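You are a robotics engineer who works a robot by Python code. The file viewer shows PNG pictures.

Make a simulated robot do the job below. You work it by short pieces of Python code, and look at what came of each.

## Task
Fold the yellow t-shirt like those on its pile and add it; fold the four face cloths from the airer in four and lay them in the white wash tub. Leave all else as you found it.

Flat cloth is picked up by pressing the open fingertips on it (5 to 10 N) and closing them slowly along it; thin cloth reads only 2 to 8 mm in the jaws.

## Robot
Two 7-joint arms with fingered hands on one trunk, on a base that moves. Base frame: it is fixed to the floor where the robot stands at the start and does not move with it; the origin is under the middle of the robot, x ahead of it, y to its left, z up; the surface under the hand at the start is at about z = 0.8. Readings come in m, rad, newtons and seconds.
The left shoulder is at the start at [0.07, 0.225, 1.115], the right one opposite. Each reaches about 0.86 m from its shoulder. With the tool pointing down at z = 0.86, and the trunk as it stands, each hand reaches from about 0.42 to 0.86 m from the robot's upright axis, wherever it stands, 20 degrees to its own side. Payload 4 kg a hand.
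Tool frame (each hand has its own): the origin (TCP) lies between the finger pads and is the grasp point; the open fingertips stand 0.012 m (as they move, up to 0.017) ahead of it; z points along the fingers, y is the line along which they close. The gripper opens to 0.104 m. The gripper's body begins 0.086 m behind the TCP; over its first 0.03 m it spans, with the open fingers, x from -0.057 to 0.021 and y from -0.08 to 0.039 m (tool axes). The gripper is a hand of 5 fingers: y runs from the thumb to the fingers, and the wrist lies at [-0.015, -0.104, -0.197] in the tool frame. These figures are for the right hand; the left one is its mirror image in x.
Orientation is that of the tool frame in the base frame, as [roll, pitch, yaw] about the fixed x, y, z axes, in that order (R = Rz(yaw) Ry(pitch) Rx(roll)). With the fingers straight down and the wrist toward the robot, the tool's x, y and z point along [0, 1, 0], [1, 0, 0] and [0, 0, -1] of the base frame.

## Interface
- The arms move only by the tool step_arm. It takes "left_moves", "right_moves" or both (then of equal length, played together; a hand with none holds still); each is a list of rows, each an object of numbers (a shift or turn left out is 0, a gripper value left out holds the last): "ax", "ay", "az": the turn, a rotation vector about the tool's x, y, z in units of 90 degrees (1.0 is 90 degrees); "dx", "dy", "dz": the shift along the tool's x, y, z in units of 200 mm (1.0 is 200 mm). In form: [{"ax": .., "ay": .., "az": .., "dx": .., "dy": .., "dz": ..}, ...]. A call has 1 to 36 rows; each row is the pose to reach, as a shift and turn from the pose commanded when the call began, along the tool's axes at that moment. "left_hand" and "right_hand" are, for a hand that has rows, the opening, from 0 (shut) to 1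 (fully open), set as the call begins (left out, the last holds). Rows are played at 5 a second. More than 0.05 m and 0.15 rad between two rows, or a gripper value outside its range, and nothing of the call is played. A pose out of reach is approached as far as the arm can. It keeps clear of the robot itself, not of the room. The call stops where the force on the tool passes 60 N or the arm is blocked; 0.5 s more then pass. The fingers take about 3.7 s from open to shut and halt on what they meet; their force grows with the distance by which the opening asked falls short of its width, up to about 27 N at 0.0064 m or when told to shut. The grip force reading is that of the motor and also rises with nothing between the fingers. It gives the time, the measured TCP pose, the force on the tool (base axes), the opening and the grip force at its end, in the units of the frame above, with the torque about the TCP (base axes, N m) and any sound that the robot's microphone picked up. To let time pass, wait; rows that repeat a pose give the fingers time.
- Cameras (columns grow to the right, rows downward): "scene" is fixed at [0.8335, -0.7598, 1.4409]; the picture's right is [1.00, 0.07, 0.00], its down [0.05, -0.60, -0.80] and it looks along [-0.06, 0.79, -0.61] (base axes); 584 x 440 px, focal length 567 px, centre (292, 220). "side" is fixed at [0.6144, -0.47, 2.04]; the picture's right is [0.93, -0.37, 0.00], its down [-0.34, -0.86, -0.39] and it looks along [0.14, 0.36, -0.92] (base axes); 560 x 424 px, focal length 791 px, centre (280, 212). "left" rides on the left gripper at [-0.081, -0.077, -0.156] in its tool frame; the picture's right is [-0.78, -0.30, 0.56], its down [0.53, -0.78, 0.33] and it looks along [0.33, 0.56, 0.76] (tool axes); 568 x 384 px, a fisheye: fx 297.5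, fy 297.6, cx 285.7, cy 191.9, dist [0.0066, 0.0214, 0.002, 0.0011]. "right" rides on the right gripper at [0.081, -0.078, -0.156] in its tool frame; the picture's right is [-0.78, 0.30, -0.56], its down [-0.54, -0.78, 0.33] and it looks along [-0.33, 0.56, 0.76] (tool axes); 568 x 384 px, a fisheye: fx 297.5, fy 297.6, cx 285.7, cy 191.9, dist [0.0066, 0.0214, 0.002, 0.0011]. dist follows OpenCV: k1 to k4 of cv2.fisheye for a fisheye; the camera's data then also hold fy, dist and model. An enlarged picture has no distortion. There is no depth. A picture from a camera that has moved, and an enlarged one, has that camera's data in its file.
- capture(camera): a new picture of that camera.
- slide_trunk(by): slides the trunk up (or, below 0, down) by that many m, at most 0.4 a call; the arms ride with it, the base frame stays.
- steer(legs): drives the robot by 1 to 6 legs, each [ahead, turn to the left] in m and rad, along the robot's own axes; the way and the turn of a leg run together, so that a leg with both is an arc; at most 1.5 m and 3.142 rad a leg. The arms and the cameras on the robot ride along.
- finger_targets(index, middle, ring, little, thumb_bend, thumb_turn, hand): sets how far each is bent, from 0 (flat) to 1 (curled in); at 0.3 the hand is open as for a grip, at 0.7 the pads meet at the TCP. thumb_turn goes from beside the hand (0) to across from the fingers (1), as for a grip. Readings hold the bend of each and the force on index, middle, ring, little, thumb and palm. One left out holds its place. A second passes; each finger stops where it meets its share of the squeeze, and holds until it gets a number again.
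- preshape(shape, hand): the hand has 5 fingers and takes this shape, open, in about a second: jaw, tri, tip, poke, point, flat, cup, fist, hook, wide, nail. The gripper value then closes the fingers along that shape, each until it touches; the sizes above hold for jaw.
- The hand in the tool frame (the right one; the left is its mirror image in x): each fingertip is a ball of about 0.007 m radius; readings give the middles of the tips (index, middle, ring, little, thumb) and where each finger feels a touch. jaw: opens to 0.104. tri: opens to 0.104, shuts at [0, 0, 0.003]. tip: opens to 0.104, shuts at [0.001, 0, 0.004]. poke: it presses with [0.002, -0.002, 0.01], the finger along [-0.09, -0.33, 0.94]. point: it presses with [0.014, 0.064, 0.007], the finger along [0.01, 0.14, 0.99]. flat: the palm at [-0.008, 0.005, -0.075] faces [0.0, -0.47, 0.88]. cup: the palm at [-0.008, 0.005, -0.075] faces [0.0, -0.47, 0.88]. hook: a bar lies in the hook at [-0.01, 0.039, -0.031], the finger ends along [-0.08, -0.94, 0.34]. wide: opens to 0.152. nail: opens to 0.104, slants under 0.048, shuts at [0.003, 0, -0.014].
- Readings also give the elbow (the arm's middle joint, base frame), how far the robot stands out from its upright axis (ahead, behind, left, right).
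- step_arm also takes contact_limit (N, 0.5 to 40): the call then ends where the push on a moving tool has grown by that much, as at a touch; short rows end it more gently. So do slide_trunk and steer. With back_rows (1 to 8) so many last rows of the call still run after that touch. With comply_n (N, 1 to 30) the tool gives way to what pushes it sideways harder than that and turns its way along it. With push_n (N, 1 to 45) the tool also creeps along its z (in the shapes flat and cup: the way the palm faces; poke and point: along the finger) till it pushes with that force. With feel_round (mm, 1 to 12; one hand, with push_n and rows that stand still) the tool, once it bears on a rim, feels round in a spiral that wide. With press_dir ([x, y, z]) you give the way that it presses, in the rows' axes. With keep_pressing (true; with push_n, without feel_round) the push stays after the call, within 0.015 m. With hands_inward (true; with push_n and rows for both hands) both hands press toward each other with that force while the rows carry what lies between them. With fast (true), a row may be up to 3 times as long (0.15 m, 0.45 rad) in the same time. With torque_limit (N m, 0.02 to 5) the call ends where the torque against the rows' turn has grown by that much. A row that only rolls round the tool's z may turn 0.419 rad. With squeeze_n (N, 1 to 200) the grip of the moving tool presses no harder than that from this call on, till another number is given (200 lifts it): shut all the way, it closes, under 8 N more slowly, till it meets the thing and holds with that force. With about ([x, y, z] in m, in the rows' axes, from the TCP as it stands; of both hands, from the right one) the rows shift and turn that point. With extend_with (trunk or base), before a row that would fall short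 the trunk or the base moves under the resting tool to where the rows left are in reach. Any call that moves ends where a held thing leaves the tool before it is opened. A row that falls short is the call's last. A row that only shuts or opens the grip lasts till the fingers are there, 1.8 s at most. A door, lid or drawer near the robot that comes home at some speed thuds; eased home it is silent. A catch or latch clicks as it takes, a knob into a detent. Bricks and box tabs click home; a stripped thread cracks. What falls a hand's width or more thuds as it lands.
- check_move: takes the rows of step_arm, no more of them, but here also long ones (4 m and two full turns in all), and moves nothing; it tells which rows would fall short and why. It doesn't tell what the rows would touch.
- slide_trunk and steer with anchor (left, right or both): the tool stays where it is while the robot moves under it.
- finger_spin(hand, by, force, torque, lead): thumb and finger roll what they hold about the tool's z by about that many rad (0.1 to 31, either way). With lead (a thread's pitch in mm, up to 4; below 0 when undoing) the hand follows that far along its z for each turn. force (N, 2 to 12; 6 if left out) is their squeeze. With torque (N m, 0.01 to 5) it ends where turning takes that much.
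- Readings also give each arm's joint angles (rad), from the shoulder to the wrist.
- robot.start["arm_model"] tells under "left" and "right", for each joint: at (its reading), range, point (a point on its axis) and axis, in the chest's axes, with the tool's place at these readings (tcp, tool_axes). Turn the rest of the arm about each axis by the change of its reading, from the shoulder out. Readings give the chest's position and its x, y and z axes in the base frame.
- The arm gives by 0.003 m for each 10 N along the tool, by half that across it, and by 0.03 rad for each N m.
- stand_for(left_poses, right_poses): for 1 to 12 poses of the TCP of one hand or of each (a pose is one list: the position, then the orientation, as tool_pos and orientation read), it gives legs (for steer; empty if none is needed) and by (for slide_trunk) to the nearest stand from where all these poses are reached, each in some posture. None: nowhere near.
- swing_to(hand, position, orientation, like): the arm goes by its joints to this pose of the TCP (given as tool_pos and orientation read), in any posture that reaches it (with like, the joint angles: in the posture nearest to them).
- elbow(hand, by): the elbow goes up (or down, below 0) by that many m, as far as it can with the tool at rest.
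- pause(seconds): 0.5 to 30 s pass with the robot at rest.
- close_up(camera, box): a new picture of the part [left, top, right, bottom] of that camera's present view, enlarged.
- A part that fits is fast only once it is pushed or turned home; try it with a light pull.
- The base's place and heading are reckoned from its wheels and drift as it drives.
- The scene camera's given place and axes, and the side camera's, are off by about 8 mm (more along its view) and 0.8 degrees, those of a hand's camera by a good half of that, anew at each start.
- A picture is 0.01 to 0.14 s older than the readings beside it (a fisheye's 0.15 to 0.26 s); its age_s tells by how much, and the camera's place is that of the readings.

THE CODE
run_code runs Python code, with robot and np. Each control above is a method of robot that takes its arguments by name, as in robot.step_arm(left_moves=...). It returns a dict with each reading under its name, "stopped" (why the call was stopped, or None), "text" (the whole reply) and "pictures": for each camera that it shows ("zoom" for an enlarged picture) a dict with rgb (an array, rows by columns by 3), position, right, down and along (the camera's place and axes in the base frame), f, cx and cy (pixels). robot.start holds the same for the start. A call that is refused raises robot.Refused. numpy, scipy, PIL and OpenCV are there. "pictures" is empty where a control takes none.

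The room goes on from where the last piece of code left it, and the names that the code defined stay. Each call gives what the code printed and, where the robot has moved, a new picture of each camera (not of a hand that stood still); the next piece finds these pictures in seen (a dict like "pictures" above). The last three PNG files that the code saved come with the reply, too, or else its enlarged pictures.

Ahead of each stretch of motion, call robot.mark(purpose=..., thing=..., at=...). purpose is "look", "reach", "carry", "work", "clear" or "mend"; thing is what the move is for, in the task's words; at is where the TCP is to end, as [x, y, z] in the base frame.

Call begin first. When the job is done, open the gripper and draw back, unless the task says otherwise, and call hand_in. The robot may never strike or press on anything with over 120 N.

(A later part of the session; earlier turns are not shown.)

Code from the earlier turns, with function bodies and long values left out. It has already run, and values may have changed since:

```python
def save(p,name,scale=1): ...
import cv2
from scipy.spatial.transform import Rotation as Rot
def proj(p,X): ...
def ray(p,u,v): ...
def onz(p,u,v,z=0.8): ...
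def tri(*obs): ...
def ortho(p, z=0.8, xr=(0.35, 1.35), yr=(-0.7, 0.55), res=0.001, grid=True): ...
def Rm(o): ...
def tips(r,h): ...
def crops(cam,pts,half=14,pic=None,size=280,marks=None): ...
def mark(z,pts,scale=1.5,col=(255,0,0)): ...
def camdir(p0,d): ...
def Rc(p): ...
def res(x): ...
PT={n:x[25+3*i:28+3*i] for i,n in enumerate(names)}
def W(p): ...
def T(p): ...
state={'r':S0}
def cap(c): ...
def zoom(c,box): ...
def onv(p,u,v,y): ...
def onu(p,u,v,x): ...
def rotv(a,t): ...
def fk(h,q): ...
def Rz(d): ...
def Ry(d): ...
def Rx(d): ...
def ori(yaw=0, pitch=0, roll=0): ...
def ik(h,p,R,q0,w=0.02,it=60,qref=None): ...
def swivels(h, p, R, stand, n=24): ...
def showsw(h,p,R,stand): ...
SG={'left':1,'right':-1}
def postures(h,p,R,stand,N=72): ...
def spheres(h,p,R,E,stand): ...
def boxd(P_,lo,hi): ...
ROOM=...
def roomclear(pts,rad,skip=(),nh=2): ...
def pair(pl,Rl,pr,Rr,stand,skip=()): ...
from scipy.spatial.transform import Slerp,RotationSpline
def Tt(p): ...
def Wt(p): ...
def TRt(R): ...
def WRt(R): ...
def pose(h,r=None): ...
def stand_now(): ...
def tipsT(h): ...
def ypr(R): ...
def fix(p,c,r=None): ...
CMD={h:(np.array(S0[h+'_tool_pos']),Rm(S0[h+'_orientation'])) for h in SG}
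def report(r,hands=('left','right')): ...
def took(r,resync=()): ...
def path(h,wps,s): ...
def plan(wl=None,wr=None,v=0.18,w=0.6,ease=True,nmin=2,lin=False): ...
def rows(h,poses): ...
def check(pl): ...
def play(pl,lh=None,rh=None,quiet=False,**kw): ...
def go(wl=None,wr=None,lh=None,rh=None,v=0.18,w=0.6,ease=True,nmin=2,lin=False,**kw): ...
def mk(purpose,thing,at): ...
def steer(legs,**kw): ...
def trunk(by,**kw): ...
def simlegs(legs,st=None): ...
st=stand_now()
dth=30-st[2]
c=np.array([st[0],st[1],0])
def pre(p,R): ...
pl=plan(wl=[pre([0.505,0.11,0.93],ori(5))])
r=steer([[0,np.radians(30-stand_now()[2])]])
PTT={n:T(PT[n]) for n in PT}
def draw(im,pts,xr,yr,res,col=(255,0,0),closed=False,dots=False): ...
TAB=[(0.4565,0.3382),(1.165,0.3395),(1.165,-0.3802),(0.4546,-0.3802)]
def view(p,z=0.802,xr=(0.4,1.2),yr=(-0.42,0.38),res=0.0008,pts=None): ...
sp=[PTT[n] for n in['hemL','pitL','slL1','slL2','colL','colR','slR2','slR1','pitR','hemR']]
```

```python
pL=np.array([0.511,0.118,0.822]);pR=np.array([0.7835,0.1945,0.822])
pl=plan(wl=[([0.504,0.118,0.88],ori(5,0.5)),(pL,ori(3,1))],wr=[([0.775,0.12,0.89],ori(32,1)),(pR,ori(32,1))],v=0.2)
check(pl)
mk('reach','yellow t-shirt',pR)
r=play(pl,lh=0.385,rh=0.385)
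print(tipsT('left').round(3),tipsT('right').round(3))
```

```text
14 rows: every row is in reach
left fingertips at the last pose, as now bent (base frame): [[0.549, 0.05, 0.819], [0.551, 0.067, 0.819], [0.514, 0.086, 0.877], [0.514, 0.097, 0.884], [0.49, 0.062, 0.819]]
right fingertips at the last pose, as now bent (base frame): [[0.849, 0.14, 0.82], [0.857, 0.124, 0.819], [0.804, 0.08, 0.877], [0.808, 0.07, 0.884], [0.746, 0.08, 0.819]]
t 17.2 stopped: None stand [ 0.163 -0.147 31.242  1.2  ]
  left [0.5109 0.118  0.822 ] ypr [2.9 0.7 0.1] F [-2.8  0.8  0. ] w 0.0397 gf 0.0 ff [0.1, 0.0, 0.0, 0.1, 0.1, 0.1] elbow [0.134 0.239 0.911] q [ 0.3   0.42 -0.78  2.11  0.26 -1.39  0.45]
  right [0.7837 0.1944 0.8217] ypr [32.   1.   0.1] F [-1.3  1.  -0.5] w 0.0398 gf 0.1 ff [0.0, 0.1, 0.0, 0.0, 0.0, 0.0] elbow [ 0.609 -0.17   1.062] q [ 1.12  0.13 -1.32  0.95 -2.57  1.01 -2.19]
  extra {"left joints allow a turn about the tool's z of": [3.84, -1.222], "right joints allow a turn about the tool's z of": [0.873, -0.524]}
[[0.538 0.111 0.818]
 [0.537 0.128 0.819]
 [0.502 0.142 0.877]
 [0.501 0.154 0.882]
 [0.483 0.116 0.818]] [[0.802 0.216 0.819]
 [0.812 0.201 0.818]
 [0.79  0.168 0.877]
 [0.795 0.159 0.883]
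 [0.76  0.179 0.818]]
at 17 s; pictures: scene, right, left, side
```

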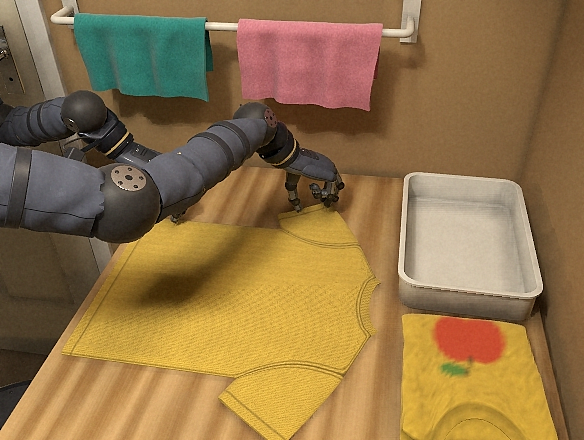

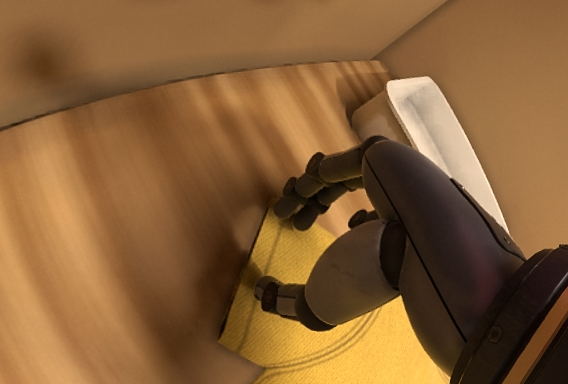

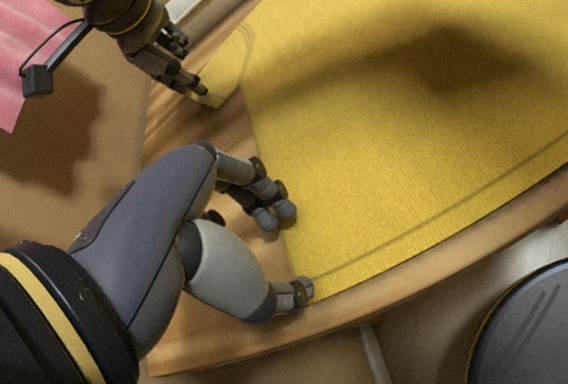

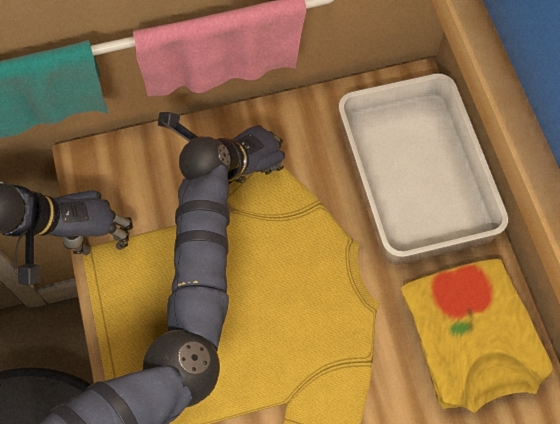

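```python
def arc(p0,p1,h,R0_,R1_,n=6,rp=1.0):
    sl=Slerp([0,1],Rot.from_matrix([R0_,R1_]));o=[]
    for a in np.linspace(0,np.pi,n+1)[1:]:
        s=(1-np.cos(a))/2;s=0.75*s+0.25*a/np.pi;p=np.array(p0)*(1-s)+np.array(p1)*s;p[2]+=h*np.sin(a)
        o.append((p,sl(min(1,(a/np.pi)*rp)).as_matrix()))
    return o
wl=arc([0.53,0.118,0.815],[0.53,-0.006,0.826],0.052,ori(3,1),ori(0,0,40));wr=arc([0.7835,0.1945,0.815],[0.7835,-0.083,0.828],0.115,ori(32,1),ori(10,0,45))
check(plan(wl,wr,v=0.12))
def hold(hs,n):
    return {h:[(Tt(CMD[h][0]),TRt(CMD[h][1]))]*n for h in hs}
mk('work','yellow t-shirt',[0.7835,0.1945,0.812])
r=play(hold(['left','right'],6),push_n=7)
```

```text
19 rows: every row is in reach
left fingertips at the last pose, as now bent (base frame): [[0.552, -0.072, 0.817], [0.554, -0.058, 0.829], [0.517, -0.08, 0.884], [0.517, -0.075, 0.897], [0.498, -0.06, 0.824]]
right fingertips at the last pose, as now bent (base frame): [[0.796, -0.158, 0.832], [0.797, -0.171, 0.819], [0.766, -0.226, 0.849], [0.766, -0.24, 0.846], [0.741, -0.169, 0.826]]
t 18.5 stopped: None stand [ 0.162 -0.148 31.247  1.201]
  left [0.5104 0.1178 0.813 ] ypr [2.9 0.8 0.2] F [-3.   1.1  7.1] w 0.0401 gf 0.1 ff [0.0, 0.0, 0.0, 0.0, 0.0, 0.1] elbow [0.13  0.238 0.91 ] q [ 0.29  0.42 -0.79  2.09  0.25 -1.35  0.44]
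  right [0.7837 0.1941 0.8133] ypr [32.   1.1  0.3] F [-0.   1.1  8.3] w 0.0396 gf 0.0 ff [0.0, 0.1, 0.1, 0.0, 0.0, 0.0] elbow [ 0.605 -0.167  1.059] q [ 1.11  0.12 -1.32  0.91 -2.57  0.98 -2.19]
  extra {'left_mean force': [-2.96, 1.23, 2.4], 'right_mean force': [0.24, 0.99, 2.02], "left joints allow a turn about the tool's z of": [3.84, -1.396], "right joints allow a turn about the tool's z of": [0.698, -0.524]}
at 19 s; pictures: scene, right, left, side
```

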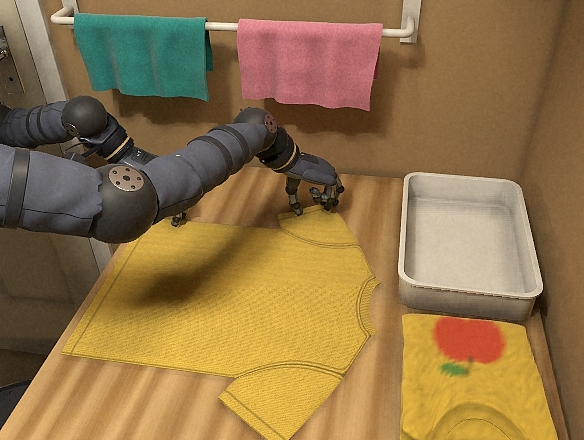

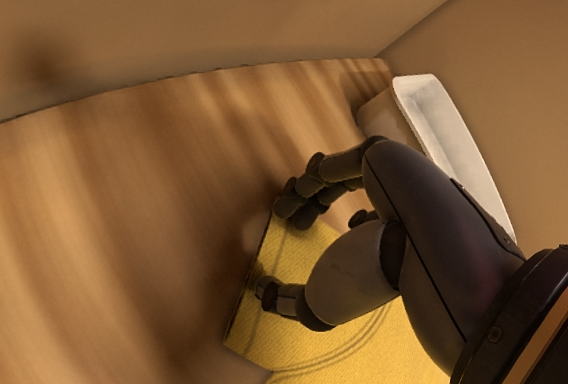

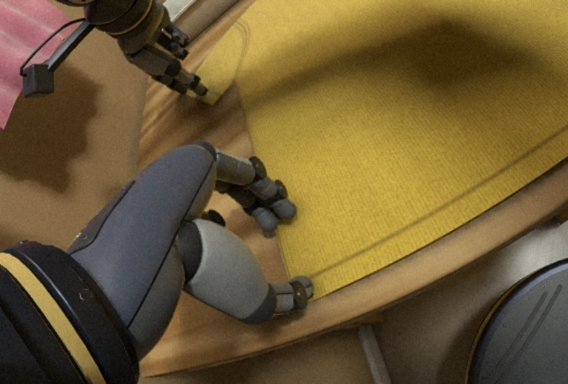

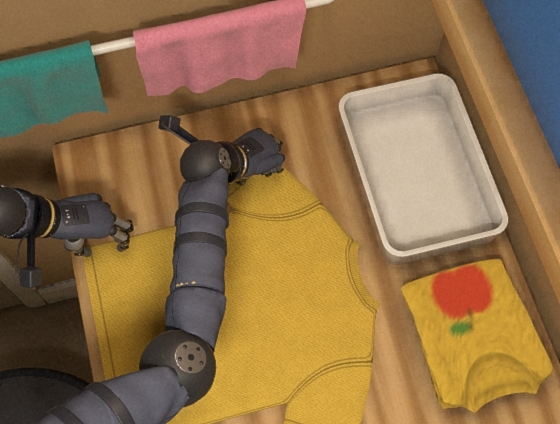

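```python
def slide(h,d,n=6,m=4):
    p,R=Tt(CMD[h][0]),TRt(CMD[h][1]);return [(p+np.array(d)*(i+1)/n,R) for i in range(n)]+[(p+np.array(d),R)]*m
r=play({'left':slide('left',[0.015,0.0008,0]),'right':slide('right',[0,0,0])},lh=0,rh=0,push_n=7)
def hz(h,box=(200,150,380,330)): return zoom(h,box)
save(hz('left'),'a.png',1.2);save(hz('right'),'b.png',1.2)
```

```text
t 21.1 stopped: None stand [ 0.161 -0.148 31.242  1.2  ]
  left [0.5253 0.1175 0.8133] ypr [2.8 1.1 0.2] F [-4.1  2.7  5.9] w 0.0 gf 27.0 ff [0.0, 0.0, 0.0, 0.0, 0.0, 0.0] elbow [0.144 0.235 0.91 ] q [ 0.32  0.39 -0.79  2.04  0.25 -1.35  0.43]
  right [0.7829 0.194  0.8138] ypr [32.   1.2  0.2] F [-1.3 -0.2  6.6] w 0.0 gf 26.7 ff [0.0, 0.0, 0.0, 0.0, 0.1, 0.1] elbow [ 0.605 -0.167  1.058] q [ 1.11  0.13 -1.32  0.92 -2.57  0.99 -2.19]
  extra {'left_mean force': [-3.56, 3.21, 6.6], 'right_mean force': [-1.54, 0.84, 6.81], "left joints allow a turn about the tool's z of": [2.793, -1.222], "right joints allow a turn about the tool's z of": [0.698, -0.524]}
at 21 s; pictures: scene, right, left, side, a.png, b.png
```

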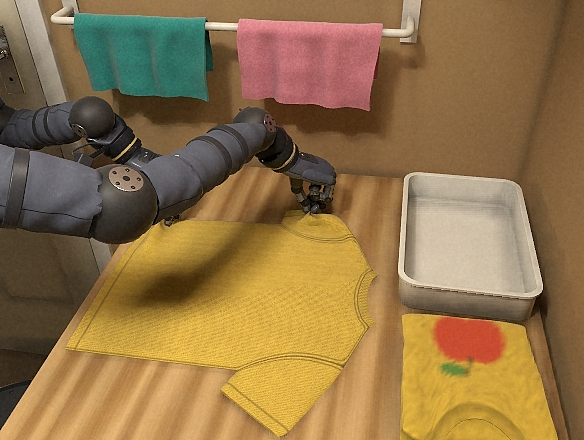

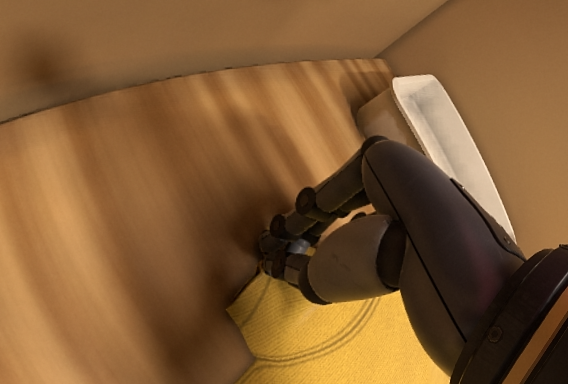

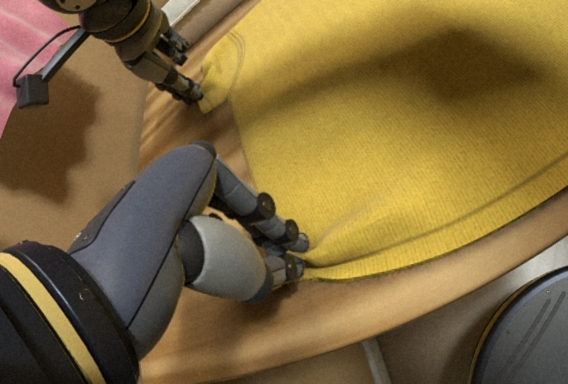

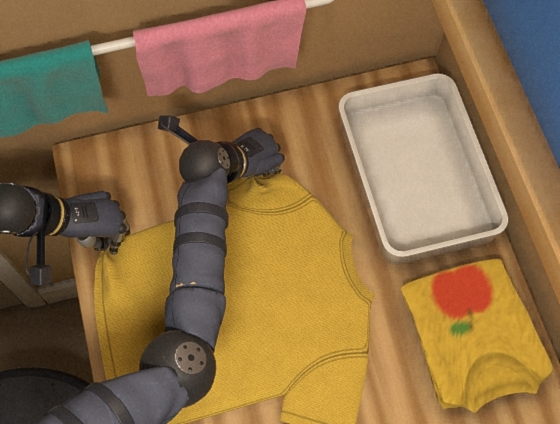

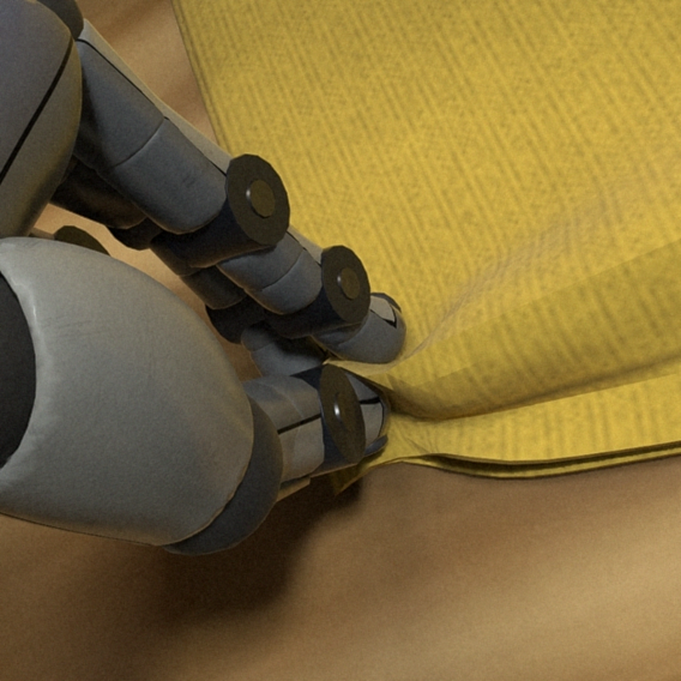

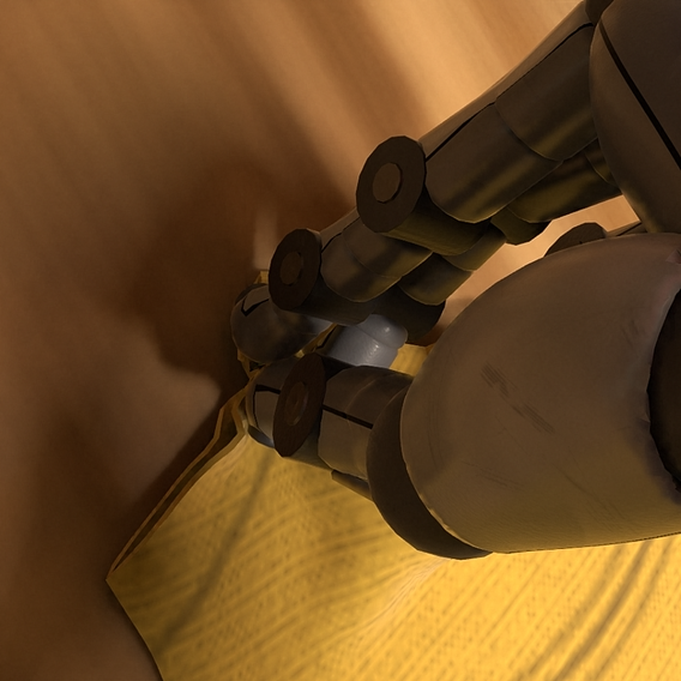

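```python
def views(z=0.803,xr=(0.42,1.0),yr=(-0.36,0.3),res=0.0007,pts=None,cams=('side','scene')):
    for c,n in zip(cams,'abc'): save(view(cap(c),z,xr,yr,res,pts),n+'.png')
views(pts=sp)
print(state['r']['left_fingertips'])
```

```text
[[-0.009, -0.0006, 0.0026], [0.0086, -0.0008, 0.0042], [0.0249, -0.007, -0.0602], [0.0362, -0.0082, -0.0655], [0.0009, -0.012, 0.0033]]
at 21 s; pictures: a.png, b.png
```

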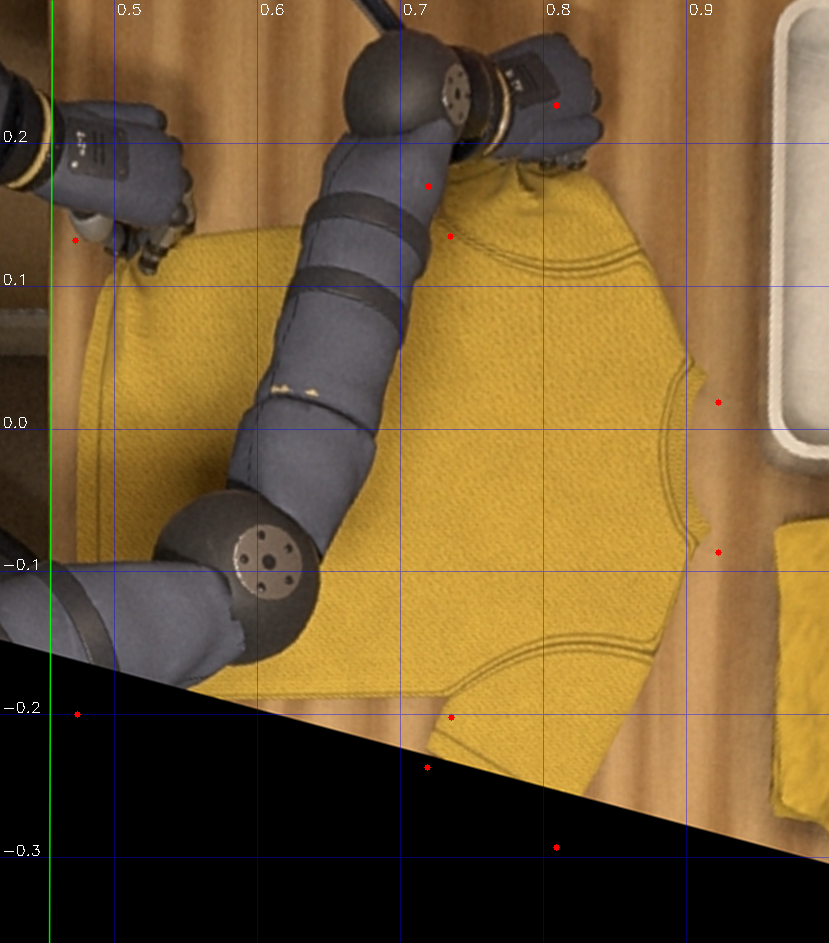

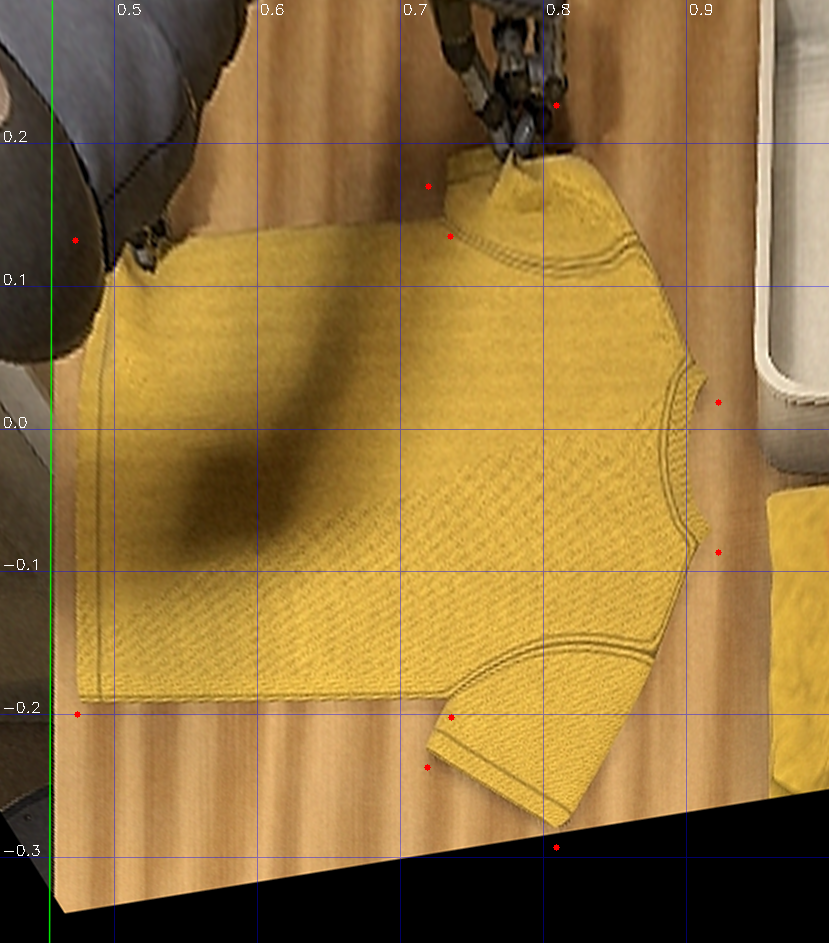

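```python
aL=arc([0.5253,0.1175,0.814],[0.5253,0.014,0.828],0.042,ori(3,1),ori(0,0,40));aR=arc([0.783,0.194,0.814],[0.788,-0.053,0.830],0.108,ori(32,1),ori(10,0,45))
mk('work','yellow t-shirt',aR[-1][0])
r=go(aL[:3],aR[:3],v=0.12)
```

```text
t 23.4 stopped: None stand [ 0.164 -0.147 31.247  1.2  ]
  left [0.5263 0.0668 0.8584] ypr [ 1.8  0.7 20.2] F [-1.1  1.3  1. ] w 0.0 gf 26.8 ff [0.0, 0.1, 0.1, 0.0, 0.0, 0.1] elbow [0.214 0.195 0.908] q [ 0.45  0.18 -1.07  2.09 -0.14 -1.74  0.43]
  right [0.7866 0.0702 0.9242] ypr [21.9  2.9 22.5] F [-0.9  0.9 -1.8] w 0.0 gf 26.9 ff [0.0, 0.0, 0.0, 0.0, 0.1, 0.1] elbow [ 0.643 -0.356  1.08 ] q [ 1.07  0.72 -1.18  1.66 -2.42  1.01 -1.85]
  extra {"left joints allow a turn about the tool's z of": [4.189, -0.873], "right joints allow a turn about the tool's z of": [2.443, -0.698]}
at 23 s; pictures: scene, right, left, side
```

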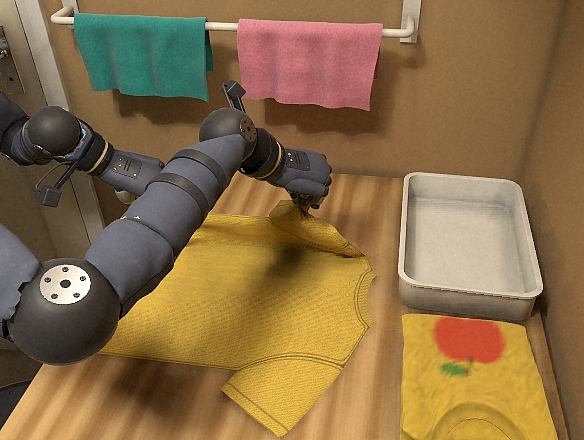

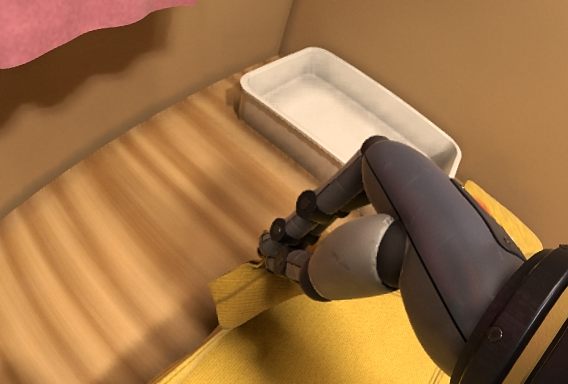

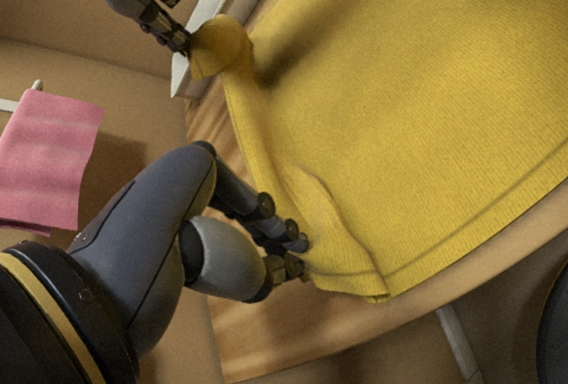

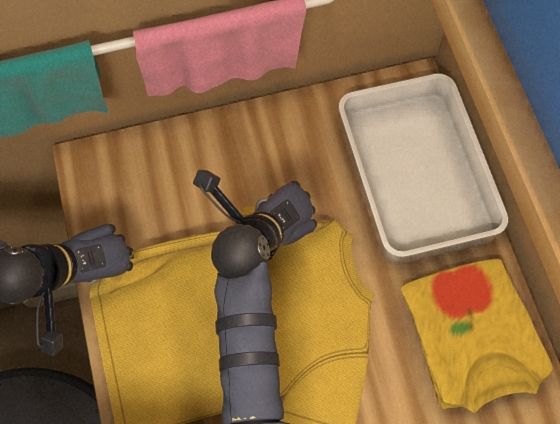

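```python
save(zoom('left',[170,0,450,320]),'a.png',1.8)
save(zoom('side',[70,200,380,340]),'b.png',2)
save(zoom('scene',[160,170,390,300]),'c.png',2)
```

```text
at 25 s; pictures: a.png, b.png, c.png
```

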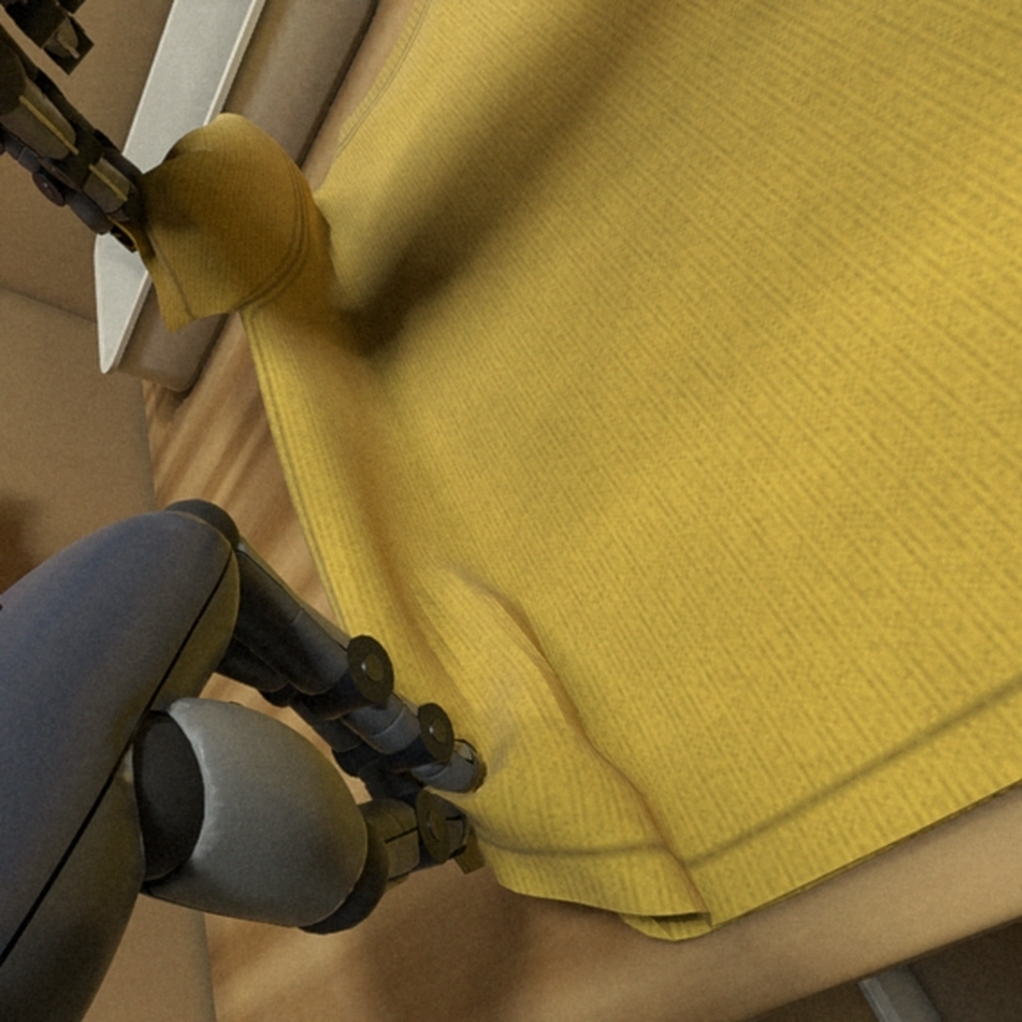

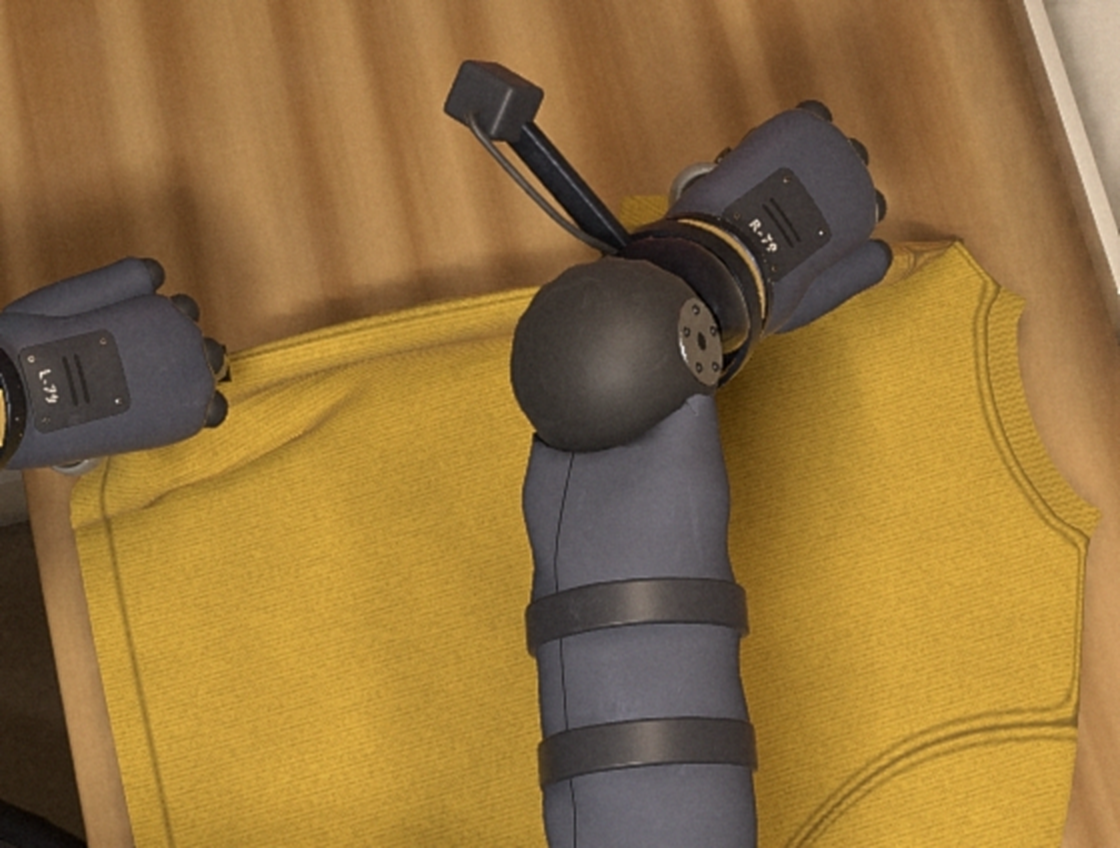

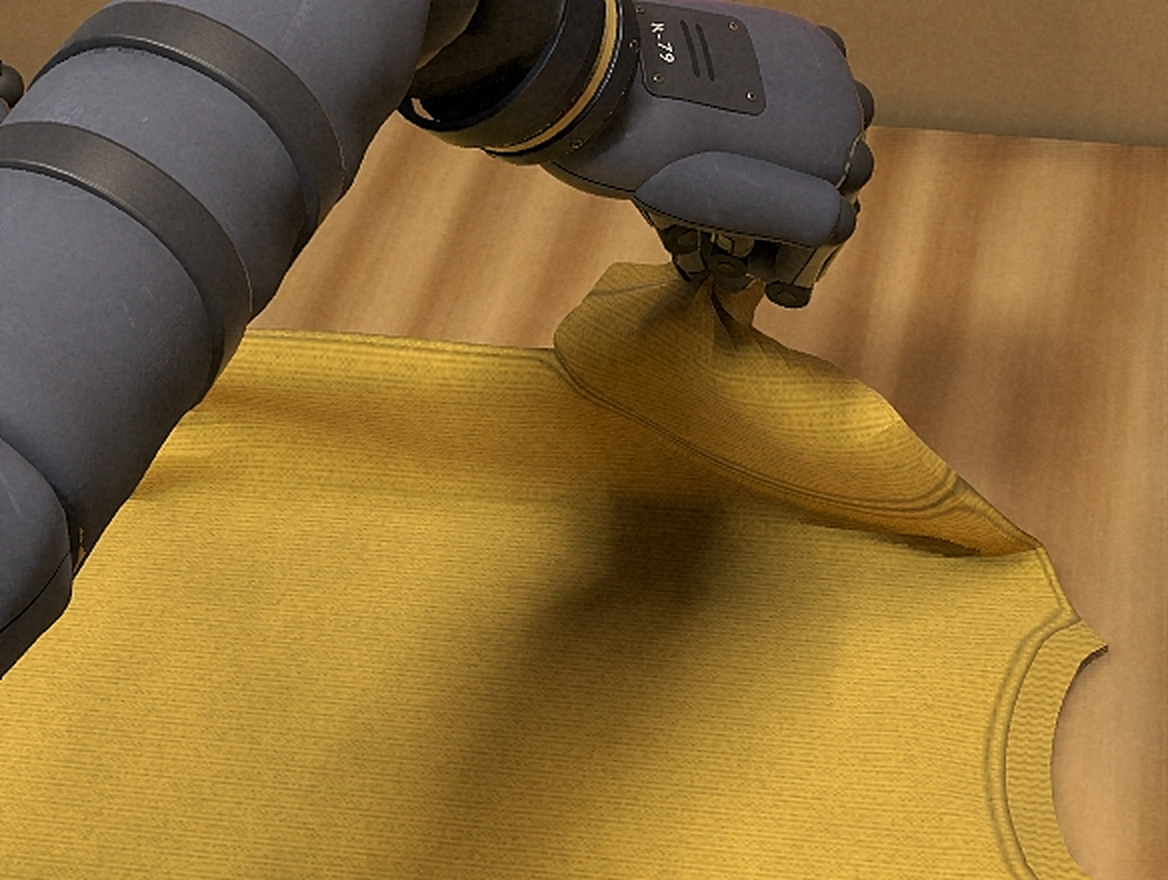

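```python
def track(h,poses,q0=None,stand=None):
    stand=stand or stand_now();Rb=Rz(stand[2]);c=np.array([stand[0],stand[1],stand[3]]);q=np.array(q0 if q0 is not None else state['r'][h+'_joint angles']);o=[]
    for p,R in poses:
        q,e,er,pts=ik(h,Rb.T@(np.array(p)-c),Rb.T@R,q);o.append((q.copy(),e,er,Rb@pts[3]+c))
    return o
def predict(pl,skip=(),stand=None,every=3,q0={}):
    stand=stand or stand_now()
    for h,ps in pl.items():
        o=track(h,ps,q0.get(h),stand)
        for i in sorted(set(list(range(every-1,len(ps),every))+[len(ps)-1])):
            q,e,er,E=o[i];print(h,i,ps[i][0].round(3),'elbow',E.round(2),'q',q.round(2),'err',round(e,3),round(er,2),roomclear(*spheres(h,*ps[i],E,stand),skip))
# test of the predictor on the last move
print(track('left',aL[:3],[0.32,0.39,-0.79,2.04,0.25,-1.35,0.43])[-1][3],track('right',aR[:3],[1.11,0.13,-1.32,0.92,-2.57,0.99,-2.19])[-1][3])
wl=[([0.525,0.048,0.893],ori(-12,0,52)),([0.525,0.018,0.868],ori(-25,0,68))]
wr=[([0.787,0.03,0.948],ori(8,0,58)),([0.788,-0.035,0.885],ori(0,0,82))]
pl=plan(wl,wr,v=0.1,w=0.45);check(pl);predict(pl)
for h,w in(('left',wl),('right',wr)):
    q,E,m=postures(h,*w[-1],stand_now(),24)
    for a,b,c_ in zip(q,E,m): print(h,a.round(2),b.round(2),round(c_,2))
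```

```text
[0.21621841 0.19650808 0.90980791] [ 0.63812198 -0.35298169  1.06625463]
15 rows: every row is in reach
left fingertips at the last pose, as now bent (base frame): [[0.523, -0.039, 0.855], [0.528, -0.033, 0.87], [0.494, -0.081, 0.911], [0.492, -0.08, 0.924], [0.516, -0.029, 0.863]]
right fingertips at the last pose, as now bent (base frame): [[0.778, -0.117, 0.888], [0.782, -0.118, 0.87], [0.768, -0.19, 0.864], [0.767, -0.195, 0.853], [0.772, -0.117, 0.878]]
left 2 [0.525 0.064 0.877] elbow [0.23 0.2  0.92] q [ 0.5   0.16 -1.16  2.11 -0.21 -1.81  0.37] err 0.0 0.0 (0.05, 'rail5')
left 5 [0.525 0.057 0.89 ] elbow [0.25 0.2  0.93] q [ 0.57  0.13 -1.32  2.09 -0.34 -1.88  0.28] err 0.0 0.0 (0.035, 'rail5')
left 8 [0.525 0.047 0.893] elbow [0.27 0.2  0.93] q [ 0.63  0.1  -1.48  2.04 -0.46 -1.91  0.21] err 0.0 0.0 (0.028, 'rail5')
left 11 [0.525 0.031 0.882] elbow [0.27 0.2  0.94] q [ 0.65  0.11 -1.64  2.   -0.58 -1.84  0.19] err 0.0 0.0 (0.022, 'rail5')
left 14 [0.525 0.018 0.868] elbow [0.27 0.2  0.94] q [ 0.66  0.11 -1.74  1.95 -0.65 -1.8   0.19] err 0.0 0.0 (0.023, 'rail5')
right 2 [0.786 0.066 0.94 ] elbow [ 0.64 -0.38  1.08] q [ 1.01  0.77 -1.12  1.72 -2.42  0.92 -1.76] err 0.0 0.0 (0.093, 'scoop5')
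right 5 [0.786 0.05  0.947] elbow [ 0.62 -0.42  1.06] q [ 0.86  0.87 -1.02  1.78 -2.47  0.72 -1.57] err 0.0 0.0 (0.059, 'scoop5')
right 8 [0.787 0.028 0.948] elbow [ 0.59 -0.45  1.04] q [ 0.65  0.93 -0.88  1.81 -2.59  0.5  -1.35] err 0.0 0.0 (0.029, 'scoop5')
right 11 [ 0.788 -0.008  0.917] elbow [ 0.53 -0.47  0.98] q [ 0.25  0.83 -0.55  1.76 -2.78  0.21 -1.27] err 0.0 0.0 (0.015, 'counter7')
right 14 [ 0.788 -0.035  0.885] elbow [ 0.49 -0.47  0.95] q [ 0.09  0.74 -0.42  1.65 -2.83 -0.02 -1.26] err 0.0 0.0 (-0.019, 'counter7')
left [-0.52 -0.32 -0.78  1.95 -1.34 -0.63 -0.54] [ 0.05 -0.09  0.92] 0.08
left [-0.36 -0.18 -0.89  1.95 -1.27 -0.84 -0.45] [ 0.06 -0.03  0.89] 0.22
left [-0.19 -0.06 -1.03  1.95 -1.18 -1.05 -0.36] [0.08 0.02 0.88] 0.34
left [-0.    0.04 -1.18  1.95 -1.09 -1.26 -0.26] [0.12 0.08 0.87] 0.44
left [ 0.2   0.1  -1.35  1.95 -0.98 -1.45 -0.14] [0.16 0.13 0.88] 0.5
left [ 0.41  0.13 -1.53  1.95 -0.84 -1.62 -0.  ] [0.21 0.17 0.9 ] 0.38
left [ 0.62  0.11 -1.71  1.95 -0.68 -1.78  0.16] [0.26 0.2  0.93] 0.23
left [ 0.83  0.07 -1.89  1.95 -0.49 -1.9   0.35] [0.31 0.21 0.97] 0.11
left [ 1.02 -0.02 -2.05  1.95 -0.27 -1.98  0.57] [0.35 0.21 1.02] 0.02
left [ 1.37 -0.26 -2.32  1.95  0.21 -2.    1.06] [0.42 0.16 1.12] 0.01
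left [-0.52 -0.32 -0.78  1.95  1.8   0.63  2.6 ] [ 0.05 -0.09  0.92] 0.08
left [-0.36 -0.18 -0.89  1.95  1.87  0.84  2.69] [ 0.06 -0.03  0.89] 0.22
left [-0.19 -0.06 -1.03  1.95  1.96  1.05  2.78] [0.08 0.02 0.88] 0.22
left [-0.    0.04 -1.18  1.95  2.05  1.26  2.88] [0.12 0.08 0.87] 0.12
left [ 0.2   0.1  -1.35  1.95  2.17  1.45  3.  ] [0.16 0.13 0.88] 0.0
left [ 0.62  0.11 -1.71  1.95  2.46  1.78 -2.98] [0.26 0.2  0.93] 0.02
left [ 0.83  0.07 -1.89  1.95  2.65  1.9  -2.79] [0.31 0.21 0.97] 0.11
right [ 1.44  0.89 -2.45  1.65 -1.12 -0.97 -2.04] [ 0.65 -0.4   1.15] 0.11
right [ 1.19  1.01 -2.07  1.65 -1.23 -0.78 -2.14] [ 0.63 -0.44  1.12] 0.5
right [ 0.84  1.05 -1.58  1.65 -1.34 -0.59 -2.23] [ 0.6  -0.47  1.08] 0.77
right [ 0.48  1.01 -1.09  1.65 -1.44 -0.4  -2.31] [ 0.56 -0.48  1.03] 0.7
right [ 0.23  0.89 -0.7   1.65 -1.57 -0.2  -2.35] [ 0.52 -0.48  0.99] 0.65
right [ 0.02  0.55 -0.19  1.65  1.57 -0.2   0.45] [ 0.45 -0.44  0.92] 0.86
right [-0.    0.37  0.    1.65  1.44 -0.4   0.41] [ 0.42 -0.39  0.89] 0.77
right [ 0.02  0.18  0.18  1.65  1.34 -0.59  0.33] [ 0.39 -0.34  0.88] 0.58
right [ 0.07  0.    0.36  1.65  1.23 -0.78  0.24] [ 0.38 -0.29  0.87] 0.4
right [ 0.15 -0.17  0.55  1.65  1.13 -0.96  0.15] [ 0.37 -0.23  0.88] 0.24
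right [ 0.27 -0.31  0.76  1.65  1.01 -1.14  0.04] [ 0.38 -0.18  0.9 ] 0.09
right [ 1.39 -0.32  2.37  1.65  0.   -1.74 -0.95] [ 0.56 -0.07  1.13] 0.08
right [ 1.44  0.89 -2.45  1.65  2.02  0.97  1.1 ] [ 0.65 -0.4   1.15] 0.11
right [ 1.19  1.01 -2.07  1.65  1.91  0.78  1.  ] [ 0.63 -0.44  1.12] 0.5
right [ 0.84  1.05 -1.58  1.65  1.81  0.59  0.91] [ 0.6  -0.47  1.08] 0.86
right [ 0.48  1.01 -1.09  1.65  1.7   0.4   0.84] [ 0.56 -0.48  1.03] 0.86
right [ 0.23  0.89 -0.7   1.65  1.57  0.2   0.79] [ 0.52 -0.48  0.99] 0.86
right [ 0.09  0.73 -0.41  1.65  0.09  0.02  2.1 ] [ 0.49 -0.47  0.95] 0.86
right [ 0.02  0.55 -0.19  1.65 -1.57  0.2  -2.69] [ 0.45 -0.44  0.92] 0.31
right [-0.    0.37  0.    1.65 -1.7   0.4  -2.74] [ 0.42 -0.39  0.89] 0.27
right [ 0.02  0.18  0.18  1.65 -1.8   0.59 -2.81] [ 0.39 -0.34  0.88] 0.19
right [ 0.07  0.    0.36  1.65 -1.91  0.78 -2.9 ] [ 0.38 -0.29  0.87] 0.1
right [ 0.15 -0.17  0.55  1.65 -2.02  0.96 -3.  ] [ 0.37 -0.23  0.88] 0.01
at 25 s; pictures: scene, side
```

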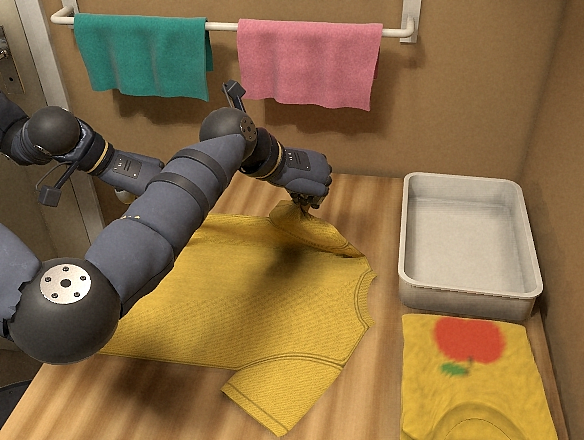

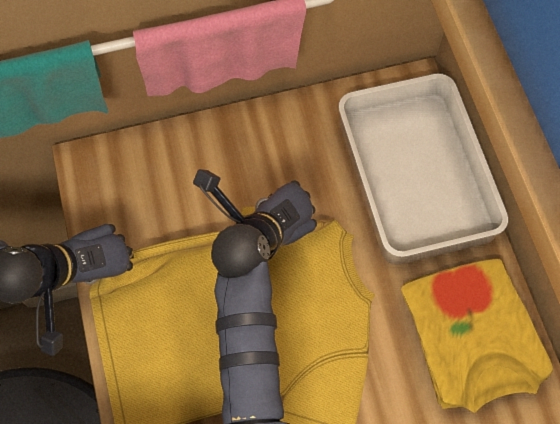

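```python
wl=[([0.525,0.046,0.893],ori(-12,0,55)),([0.525,0.018,0.868],ori(-25,0,68))]
wr=[([0.787,0.025,0.948],ori(-2,0,58)),([0.788,-0.035,0.89],ori(-22,0,80))]
pl=plan(None,wr,v=0.1,w=0.45);predict(pl)
r=go(wl[:1],wr[:1],v=0.1,w=0.45)
save(zoom('left',[170,0,450,320]),'a.png',1.6)
```

```text
right 2 [0.786 0.064 0.94 ] elbow [ 0.64 -0.38  1.07] q [ 1.    0.77 -1.12  1.74 -2.47  0.95 -1.7 ] err 0.0 0.0 (0.091, 'scoop5')
right 5 [0.786 0.047 0.947] elbow [ 0.62 -0.41  1.05] q [ 0.84  0.85 -1.01  1.83 -2.63  0.83 -1.42] err 0.0 0.0 (0.055, 'scoop5')
right 8 [0.787 0.026 0.948] elbow [ 0.58 -0.44  1.02] q [ 0.6   0.88 -0.83  1.9  -2.85  0.72 -1.12] err 0.0 0.0 (0.018, 'scoop5')
right 11 [ 0.788 -0.002  0.93 ] elbow [ 0.4  -0.33  0.88] q [ 0.07  0.16  0.01  1.93 -2.85  0.7  -1.92] err 0.0 0.0 (0.037, 'table5')
right 14 [ 0.788 -0.032  0.893] elbow [ 0.34 -0.31  0.87] q [-0.07  0.01  0.11  1.85 -2.84  0.38 -1.97] err 0.0 0.0 (0.039, 'table7')
right 15 [ 0.788 -0.035  0.89 ] elbow [ 0.34 -0.31  0.87] q [-0.07  0.    0.11  1.84 -2.84  0.35 -1.97] err 0.0 0.0 (0.038, 'table7')
t 27.2 stopped: None stand [ 0.163 -0.147 31.247  1.2  ]
  left [0.5257 0.0468 0.8884] ypr [-11.9   0.1  55.1] F [0.1 0.8 1.1] w 0.0 gf 26.7 ff [0.0, 0.0, 0.0, 0.0, 0.0, 0.1] elbow [0.261 0.188 0.928] q [ 0.6   0.09 -1.48  2.01 -0.52 -1.9   0.18]
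  right [0.7871 0.025  0.9424] ypr [-1.9  0.  58. ] F [ 1.  -0.9 -0.5] w 0.0 gf 26.2 ff [0.0, 0.0, 0.0, 0.0, 0.0, 0.1] elbow [ 0.576 -0.439  1.013] q [ 0.55  0.85 -0.78  1.89 -2.86  0.72 -1.16]
  extra {"left joints allow a turn about the tool's z of": [2.618, -1.047], "right joints allow a turn about the tool's z of": [5.585, -2.618]}
at 27 s; pictures: scene, right, left, side, a.png
```

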